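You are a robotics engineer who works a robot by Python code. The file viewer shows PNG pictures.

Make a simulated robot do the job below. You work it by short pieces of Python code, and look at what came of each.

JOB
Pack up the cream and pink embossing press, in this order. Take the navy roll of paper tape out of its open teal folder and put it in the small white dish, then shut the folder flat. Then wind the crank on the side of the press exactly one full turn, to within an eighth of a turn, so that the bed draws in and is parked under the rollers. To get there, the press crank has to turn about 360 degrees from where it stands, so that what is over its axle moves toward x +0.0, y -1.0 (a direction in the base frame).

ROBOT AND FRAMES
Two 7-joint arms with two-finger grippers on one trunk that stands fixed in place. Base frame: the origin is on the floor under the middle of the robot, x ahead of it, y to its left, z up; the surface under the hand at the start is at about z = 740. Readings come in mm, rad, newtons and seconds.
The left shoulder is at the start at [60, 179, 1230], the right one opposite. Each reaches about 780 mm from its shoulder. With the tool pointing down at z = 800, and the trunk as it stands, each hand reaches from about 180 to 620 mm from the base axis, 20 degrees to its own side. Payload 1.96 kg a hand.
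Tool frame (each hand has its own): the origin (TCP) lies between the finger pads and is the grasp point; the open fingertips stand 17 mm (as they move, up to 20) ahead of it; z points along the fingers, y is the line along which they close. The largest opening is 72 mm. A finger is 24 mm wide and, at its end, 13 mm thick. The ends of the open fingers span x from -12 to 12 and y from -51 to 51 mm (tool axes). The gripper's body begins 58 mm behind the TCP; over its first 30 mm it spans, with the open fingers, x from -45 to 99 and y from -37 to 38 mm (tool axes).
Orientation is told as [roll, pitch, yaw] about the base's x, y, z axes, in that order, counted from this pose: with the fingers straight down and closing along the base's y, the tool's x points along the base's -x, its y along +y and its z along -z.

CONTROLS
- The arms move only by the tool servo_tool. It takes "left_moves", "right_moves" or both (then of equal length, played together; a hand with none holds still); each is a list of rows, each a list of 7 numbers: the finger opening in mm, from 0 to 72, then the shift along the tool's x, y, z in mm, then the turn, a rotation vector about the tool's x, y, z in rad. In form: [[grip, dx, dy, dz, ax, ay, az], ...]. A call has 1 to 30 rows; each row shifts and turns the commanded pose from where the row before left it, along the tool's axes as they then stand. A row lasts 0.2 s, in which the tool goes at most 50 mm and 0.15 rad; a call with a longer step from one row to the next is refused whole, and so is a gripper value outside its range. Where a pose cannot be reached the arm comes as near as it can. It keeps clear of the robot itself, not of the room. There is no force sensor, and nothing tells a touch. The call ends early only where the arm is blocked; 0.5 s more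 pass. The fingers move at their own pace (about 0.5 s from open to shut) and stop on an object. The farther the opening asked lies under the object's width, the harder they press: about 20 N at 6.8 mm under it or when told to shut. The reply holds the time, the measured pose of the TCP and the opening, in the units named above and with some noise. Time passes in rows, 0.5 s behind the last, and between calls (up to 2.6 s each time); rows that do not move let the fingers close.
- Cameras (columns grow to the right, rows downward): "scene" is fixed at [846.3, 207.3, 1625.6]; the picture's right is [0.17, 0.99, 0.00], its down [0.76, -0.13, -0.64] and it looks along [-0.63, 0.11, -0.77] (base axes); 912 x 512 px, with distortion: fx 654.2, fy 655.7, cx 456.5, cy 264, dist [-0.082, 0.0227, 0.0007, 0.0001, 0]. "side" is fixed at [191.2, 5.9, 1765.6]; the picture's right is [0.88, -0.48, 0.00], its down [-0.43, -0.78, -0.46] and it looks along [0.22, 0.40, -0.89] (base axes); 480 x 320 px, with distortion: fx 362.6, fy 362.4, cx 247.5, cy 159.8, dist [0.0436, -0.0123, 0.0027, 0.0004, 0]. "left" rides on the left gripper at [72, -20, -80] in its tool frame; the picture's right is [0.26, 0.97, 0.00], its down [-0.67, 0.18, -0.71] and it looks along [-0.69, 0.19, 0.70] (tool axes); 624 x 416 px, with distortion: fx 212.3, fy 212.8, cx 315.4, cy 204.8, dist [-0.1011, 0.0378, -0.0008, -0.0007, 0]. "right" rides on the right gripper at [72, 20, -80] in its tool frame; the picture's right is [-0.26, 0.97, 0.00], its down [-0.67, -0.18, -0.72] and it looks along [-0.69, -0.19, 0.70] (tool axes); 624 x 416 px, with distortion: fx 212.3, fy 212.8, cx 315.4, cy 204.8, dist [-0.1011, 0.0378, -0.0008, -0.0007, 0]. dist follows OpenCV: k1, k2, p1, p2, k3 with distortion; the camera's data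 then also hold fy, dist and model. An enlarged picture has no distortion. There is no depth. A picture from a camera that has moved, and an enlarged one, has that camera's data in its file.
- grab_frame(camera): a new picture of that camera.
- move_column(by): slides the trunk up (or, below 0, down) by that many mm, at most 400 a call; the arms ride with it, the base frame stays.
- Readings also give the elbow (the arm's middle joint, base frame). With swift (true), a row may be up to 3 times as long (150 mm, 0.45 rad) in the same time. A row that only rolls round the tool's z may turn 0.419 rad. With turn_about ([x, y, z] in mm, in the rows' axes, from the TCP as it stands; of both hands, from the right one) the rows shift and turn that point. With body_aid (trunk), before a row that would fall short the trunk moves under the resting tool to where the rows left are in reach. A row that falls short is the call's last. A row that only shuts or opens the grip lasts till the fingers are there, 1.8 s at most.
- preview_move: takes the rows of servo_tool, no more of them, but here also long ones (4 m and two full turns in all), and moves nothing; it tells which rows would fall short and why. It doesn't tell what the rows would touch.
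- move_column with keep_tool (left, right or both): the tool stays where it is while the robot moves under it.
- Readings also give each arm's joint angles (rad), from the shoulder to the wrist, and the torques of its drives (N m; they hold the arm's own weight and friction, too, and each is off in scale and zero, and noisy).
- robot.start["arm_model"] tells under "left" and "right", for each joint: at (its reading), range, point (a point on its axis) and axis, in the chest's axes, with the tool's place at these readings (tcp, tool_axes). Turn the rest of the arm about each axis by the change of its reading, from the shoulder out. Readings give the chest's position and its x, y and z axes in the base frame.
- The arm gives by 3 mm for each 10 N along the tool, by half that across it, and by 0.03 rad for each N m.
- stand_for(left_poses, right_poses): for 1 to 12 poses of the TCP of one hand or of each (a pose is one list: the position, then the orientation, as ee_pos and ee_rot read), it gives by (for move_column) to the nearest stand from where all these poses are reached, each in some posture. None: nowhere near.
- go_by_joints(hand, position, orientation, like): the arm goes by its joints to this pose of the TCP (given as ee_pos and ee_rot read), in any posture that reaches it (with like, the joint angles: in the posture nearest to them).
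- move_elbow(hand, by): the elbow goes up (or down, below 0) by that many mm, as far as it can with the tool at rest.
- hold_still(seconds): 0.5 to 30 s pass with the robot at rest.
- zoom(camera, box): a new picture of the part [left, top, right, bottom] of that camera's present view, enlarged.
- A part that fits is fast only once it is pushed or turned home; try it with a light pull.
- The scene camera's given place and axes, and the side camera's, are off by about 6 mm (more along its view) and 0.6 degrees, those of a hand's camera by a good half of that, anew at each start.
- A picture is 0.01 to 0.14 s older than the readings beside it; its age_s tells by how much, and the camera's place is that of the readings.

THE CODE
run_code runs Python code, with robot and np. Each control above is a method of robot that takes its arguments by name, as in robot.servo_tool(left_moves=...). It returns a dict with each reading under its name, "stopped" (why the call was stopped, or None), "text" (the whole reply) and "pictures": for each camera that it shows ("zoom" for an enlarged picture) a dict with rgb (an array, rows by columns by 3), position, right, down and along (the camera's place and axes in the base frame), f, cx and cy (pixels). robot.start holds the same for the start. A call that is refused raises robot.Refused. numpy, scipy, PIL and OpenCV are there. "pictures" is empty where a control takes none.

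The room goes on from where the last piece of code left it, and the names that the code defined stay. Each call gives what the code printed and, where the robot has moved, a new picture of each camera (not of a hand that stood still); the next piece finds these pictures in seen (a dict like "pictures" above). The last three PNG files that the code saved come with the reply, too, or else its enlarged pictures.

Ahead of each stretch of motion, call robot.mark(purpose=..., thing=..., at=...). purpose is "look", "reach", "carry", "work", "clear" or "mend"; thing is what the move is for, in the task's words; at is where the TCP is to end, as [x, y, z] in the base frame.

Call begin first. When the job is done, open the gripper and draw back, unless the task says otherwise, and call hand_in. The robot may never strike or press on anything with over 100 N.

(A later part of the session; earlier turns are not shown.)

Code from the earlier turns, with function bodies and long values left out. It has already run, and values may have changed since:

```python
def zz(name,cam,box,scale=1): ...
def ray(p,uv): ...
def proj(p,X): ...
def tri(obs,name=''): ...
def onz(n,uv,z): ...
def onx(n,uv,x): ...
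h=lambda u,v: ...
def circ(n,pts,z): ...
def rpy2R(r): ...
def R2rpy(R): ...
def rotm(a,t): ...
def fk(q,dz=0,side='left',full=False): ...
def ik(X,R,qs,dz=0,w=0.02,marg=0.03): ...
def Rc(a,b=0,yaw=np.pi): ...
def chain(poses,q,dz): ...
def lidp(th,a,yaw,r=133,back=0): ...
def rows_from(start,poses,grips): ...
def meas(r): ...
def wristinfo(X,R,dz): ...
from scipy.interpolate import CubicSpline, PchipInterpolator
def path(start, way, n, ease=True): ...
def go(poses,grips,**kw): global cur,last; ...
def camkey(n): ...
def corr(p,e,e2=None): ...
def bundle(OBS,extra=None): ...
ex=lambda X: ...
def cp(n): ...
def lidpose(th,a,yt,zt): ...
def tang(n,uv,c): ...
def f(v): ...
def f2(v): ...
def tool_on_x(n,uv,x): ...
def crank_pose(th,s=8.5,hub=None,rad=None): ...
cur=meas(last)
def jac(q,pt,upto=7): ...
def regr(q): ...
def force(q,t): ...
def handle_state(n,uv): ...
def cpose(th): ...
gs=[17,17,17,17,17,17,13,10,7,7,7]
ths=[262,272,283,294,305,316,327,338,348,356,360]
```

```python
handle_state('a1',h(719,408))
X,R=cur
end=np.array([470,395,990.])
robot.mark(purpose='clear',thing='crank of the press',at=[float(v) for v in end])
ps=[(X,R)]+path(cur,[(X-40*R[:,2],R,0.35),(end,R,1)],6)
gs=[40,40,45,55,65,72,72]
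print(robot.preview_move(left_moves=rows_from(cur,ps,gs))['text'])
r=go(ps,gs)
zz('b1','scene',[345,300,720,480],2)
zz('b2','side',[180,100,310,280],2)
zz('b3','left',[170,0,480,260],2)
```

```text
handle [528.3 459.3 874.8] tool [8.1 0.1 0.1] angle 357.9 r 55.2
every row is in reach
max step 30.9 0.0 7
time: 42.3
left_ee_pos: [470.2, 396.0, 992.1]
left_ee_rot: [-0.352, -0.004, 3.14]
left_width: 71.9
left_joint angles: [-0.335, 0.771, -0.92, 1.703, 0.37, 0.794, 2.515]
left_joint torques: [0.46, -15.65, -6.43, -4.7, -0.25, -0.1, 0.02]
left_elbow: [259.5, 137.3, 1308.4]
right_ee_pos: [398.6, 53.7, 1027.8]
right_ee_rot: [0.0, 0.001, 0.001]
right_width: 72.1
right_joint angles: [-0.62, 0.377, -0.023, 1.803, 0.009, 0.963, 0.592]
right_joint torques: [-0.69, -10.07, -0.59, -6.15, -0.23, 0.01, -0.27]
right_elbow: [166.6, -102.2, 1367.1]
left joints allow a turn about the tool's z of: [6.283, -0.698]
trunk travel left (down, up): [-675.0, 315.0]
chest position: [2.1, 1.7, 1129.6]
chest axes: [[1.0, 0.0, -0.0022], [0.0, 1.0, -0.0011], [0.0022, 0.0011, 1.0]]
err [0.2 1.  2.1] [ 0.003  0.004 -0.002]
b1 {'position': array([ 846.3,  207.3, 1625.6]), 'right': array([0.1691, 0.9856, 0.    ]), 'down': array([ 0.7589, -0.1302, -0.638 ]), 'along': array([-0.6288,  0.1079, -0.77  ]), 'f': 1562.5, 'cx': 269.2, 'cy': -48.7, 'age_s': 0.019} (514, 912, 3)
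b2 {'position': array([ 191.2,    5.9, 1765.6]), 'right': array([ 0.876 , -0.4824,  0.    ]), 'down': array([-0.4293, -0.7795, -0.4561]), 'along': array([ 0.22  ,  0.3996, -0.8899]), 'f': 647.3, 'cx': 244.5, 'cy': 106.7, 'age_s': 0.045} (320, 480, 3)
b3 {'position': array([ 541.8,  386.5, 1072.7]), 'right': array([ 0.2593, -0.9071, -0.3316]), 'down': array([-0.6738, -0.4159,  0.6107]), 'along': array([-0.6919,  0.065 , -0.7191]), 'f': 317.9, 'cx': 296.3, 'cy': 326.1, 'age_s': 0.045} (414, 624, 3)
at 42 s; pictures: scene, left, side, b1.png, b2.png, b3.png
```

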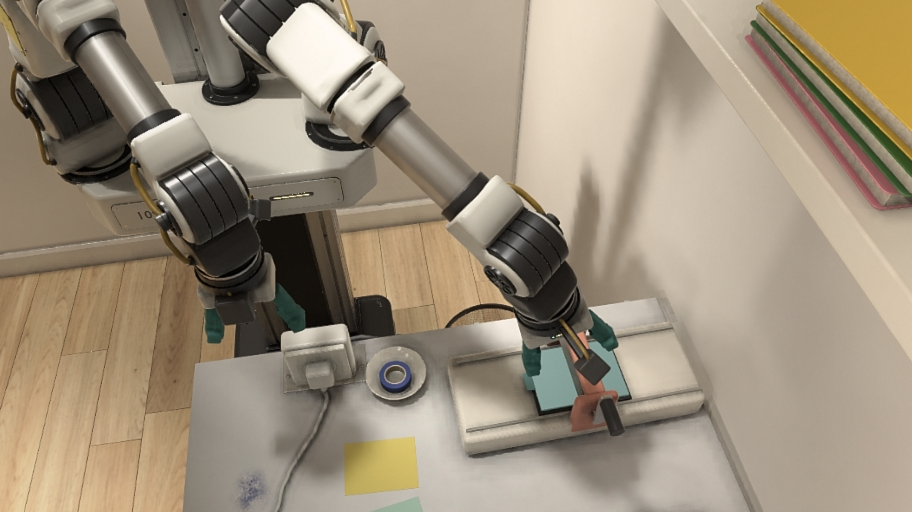

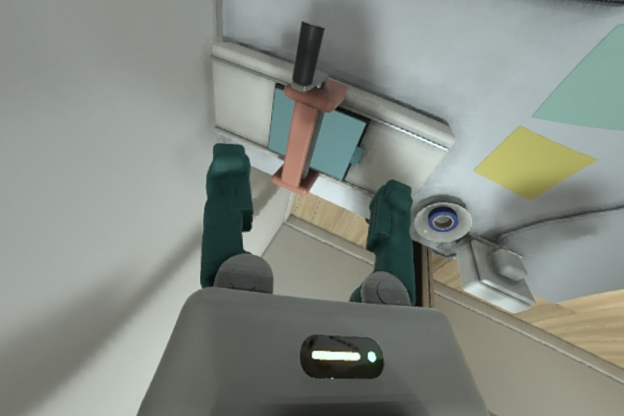

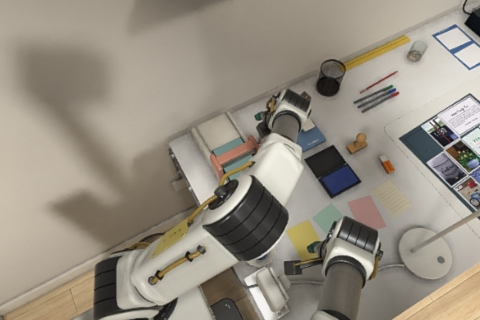

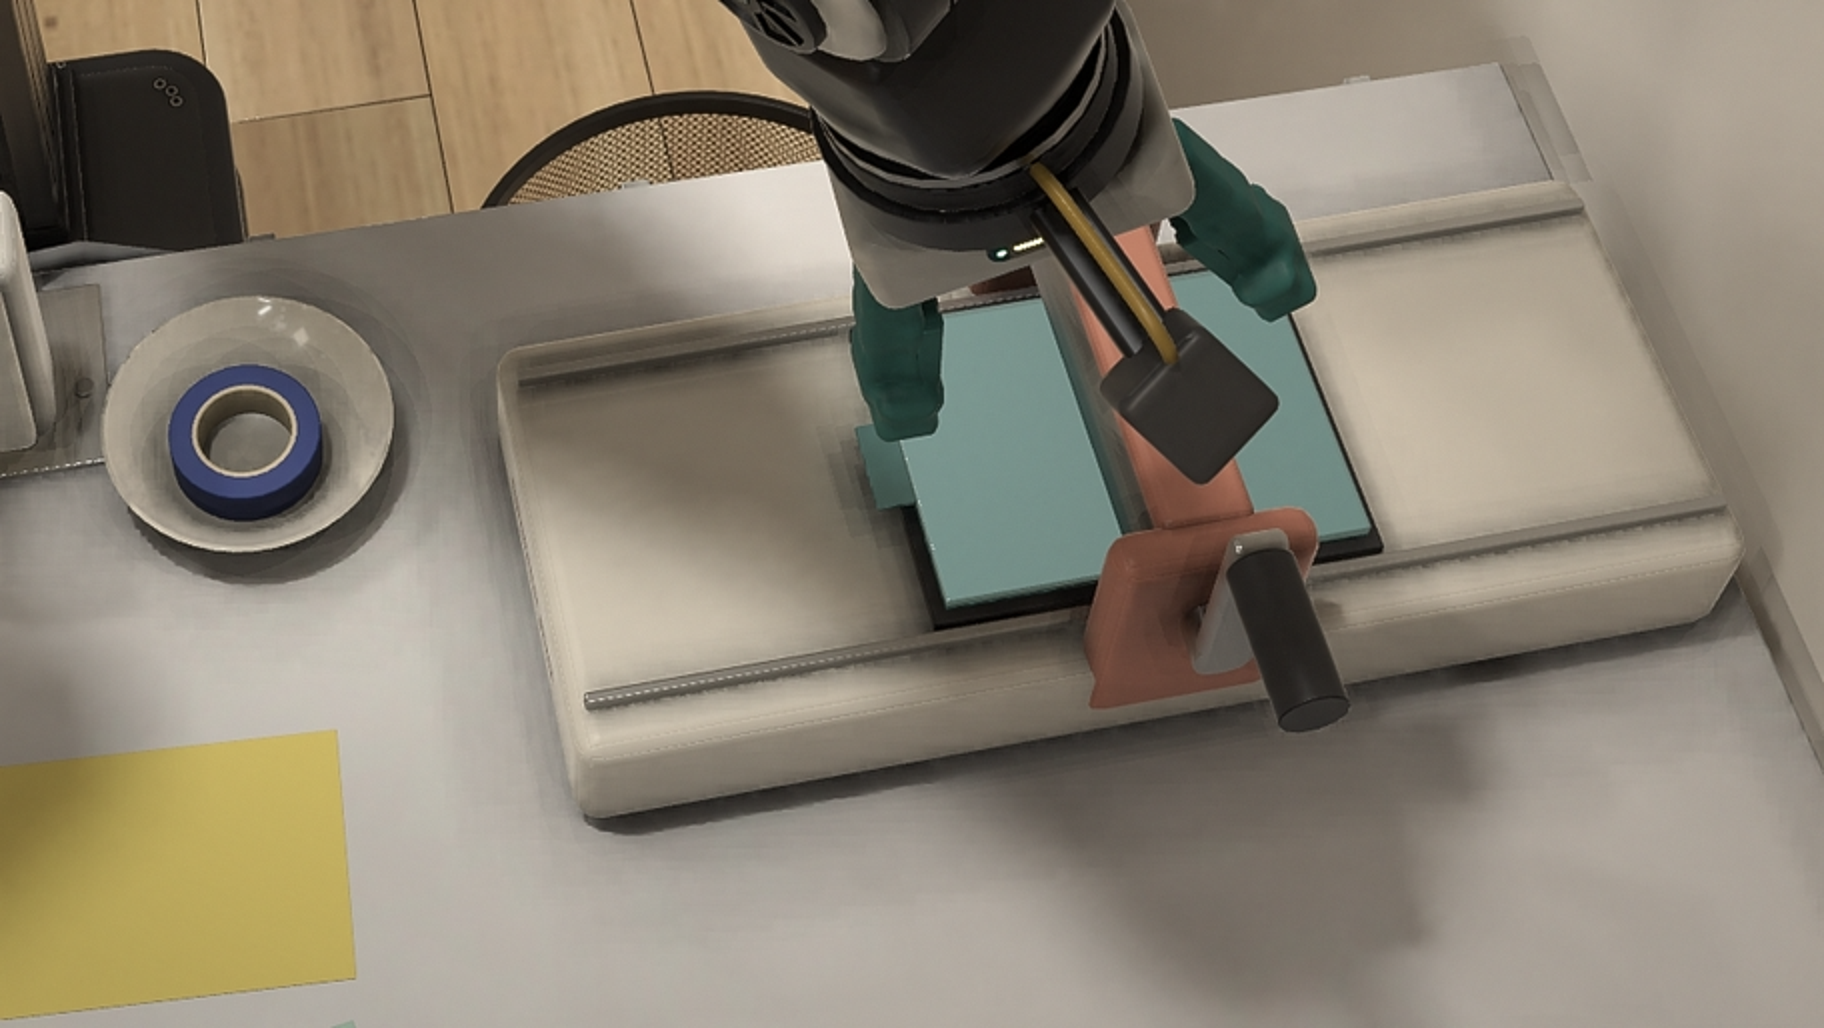

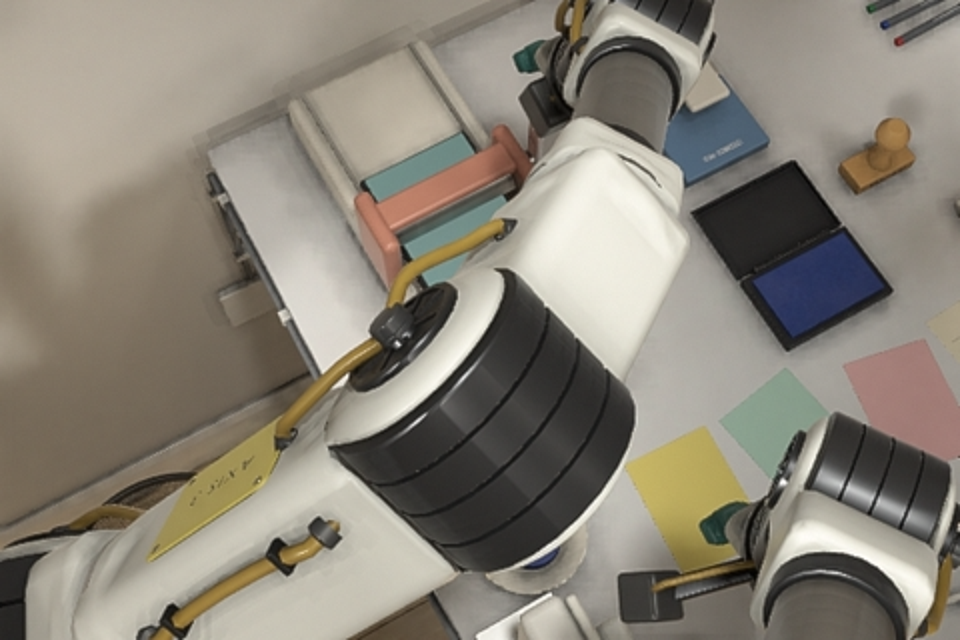

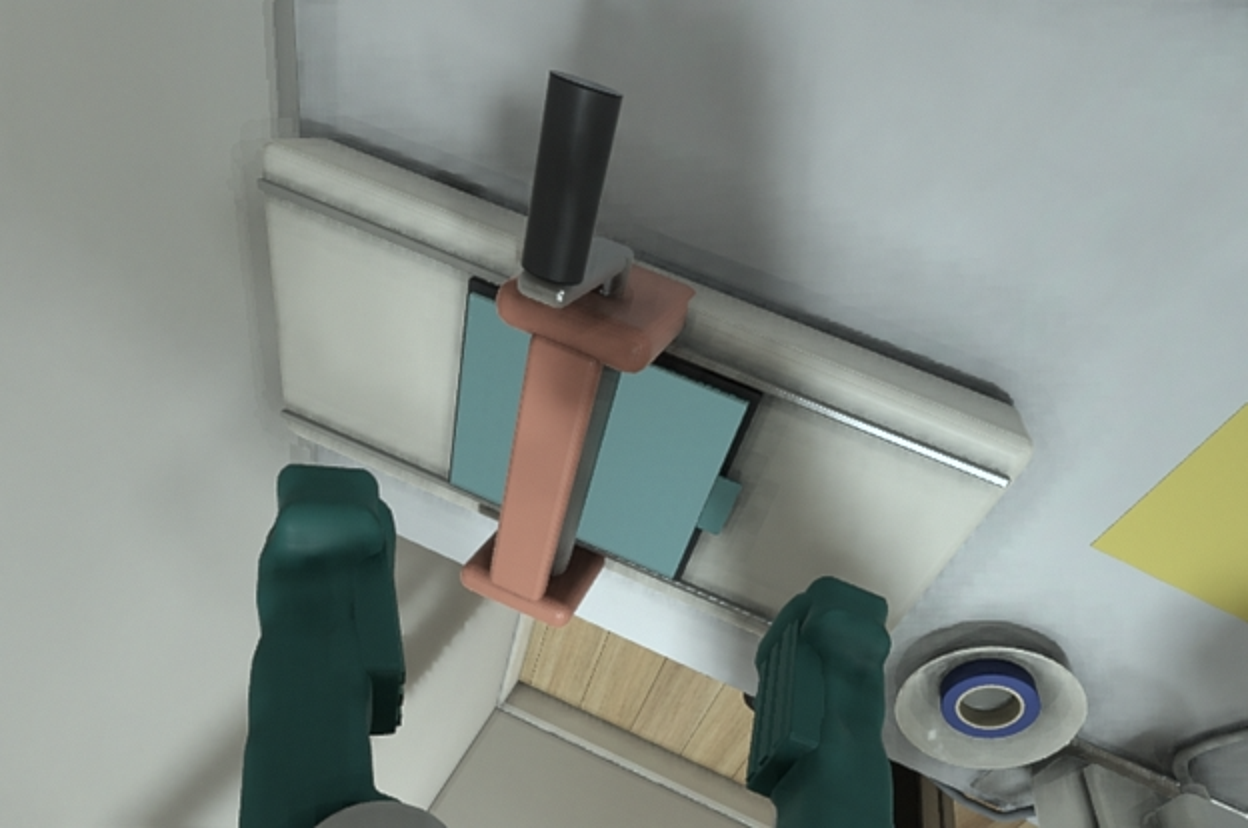

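```python
cp('b1');cp('b3')
he=tri([('b1c',h(1314,712)),('b3c',h(587,84))],'handle end')
ck=onz('b1c',h(1090,706),761.6);ck0=onz('s3c',(166,425),761.6)
hub_y=454.9+(ck-ck0)[1]
print('press shift',(ck-ck0).round(1),'turn',360-np.degrees(np.arctan2(he[1]-hub_y,he[2]-819.6))-0.3)
a=onz('b1c',h(945,604),802);b=onz('b1c',h(1369,530),802);print('folder',a.round(1),b.round(1),'middle',((a+b)/2)[1].round(1),'roller',hub_y.round(1))
print('dish',circ('b1c',[h(103,425),h(255,296),h(394,410),h(245,552)],763))
```

```text
handle end [530.2 457.  877.8] [[0.0, -0.8, -0.3], [-0.0, 0.8, 0.3]]
press shift [1.1 3.2 0. ] turn 360.8315216847852
folder [448.3 389.9 802. ] [446.3 517.8 802. ] middle 453.8 roller 458.1
dish (array([331. , 199.2]), np.float64(45.8), np.float64(0.14))
at 42 s; pictures: none, as the robot has not moved
```

Request:
hand_in()

```text
Handed in.
```

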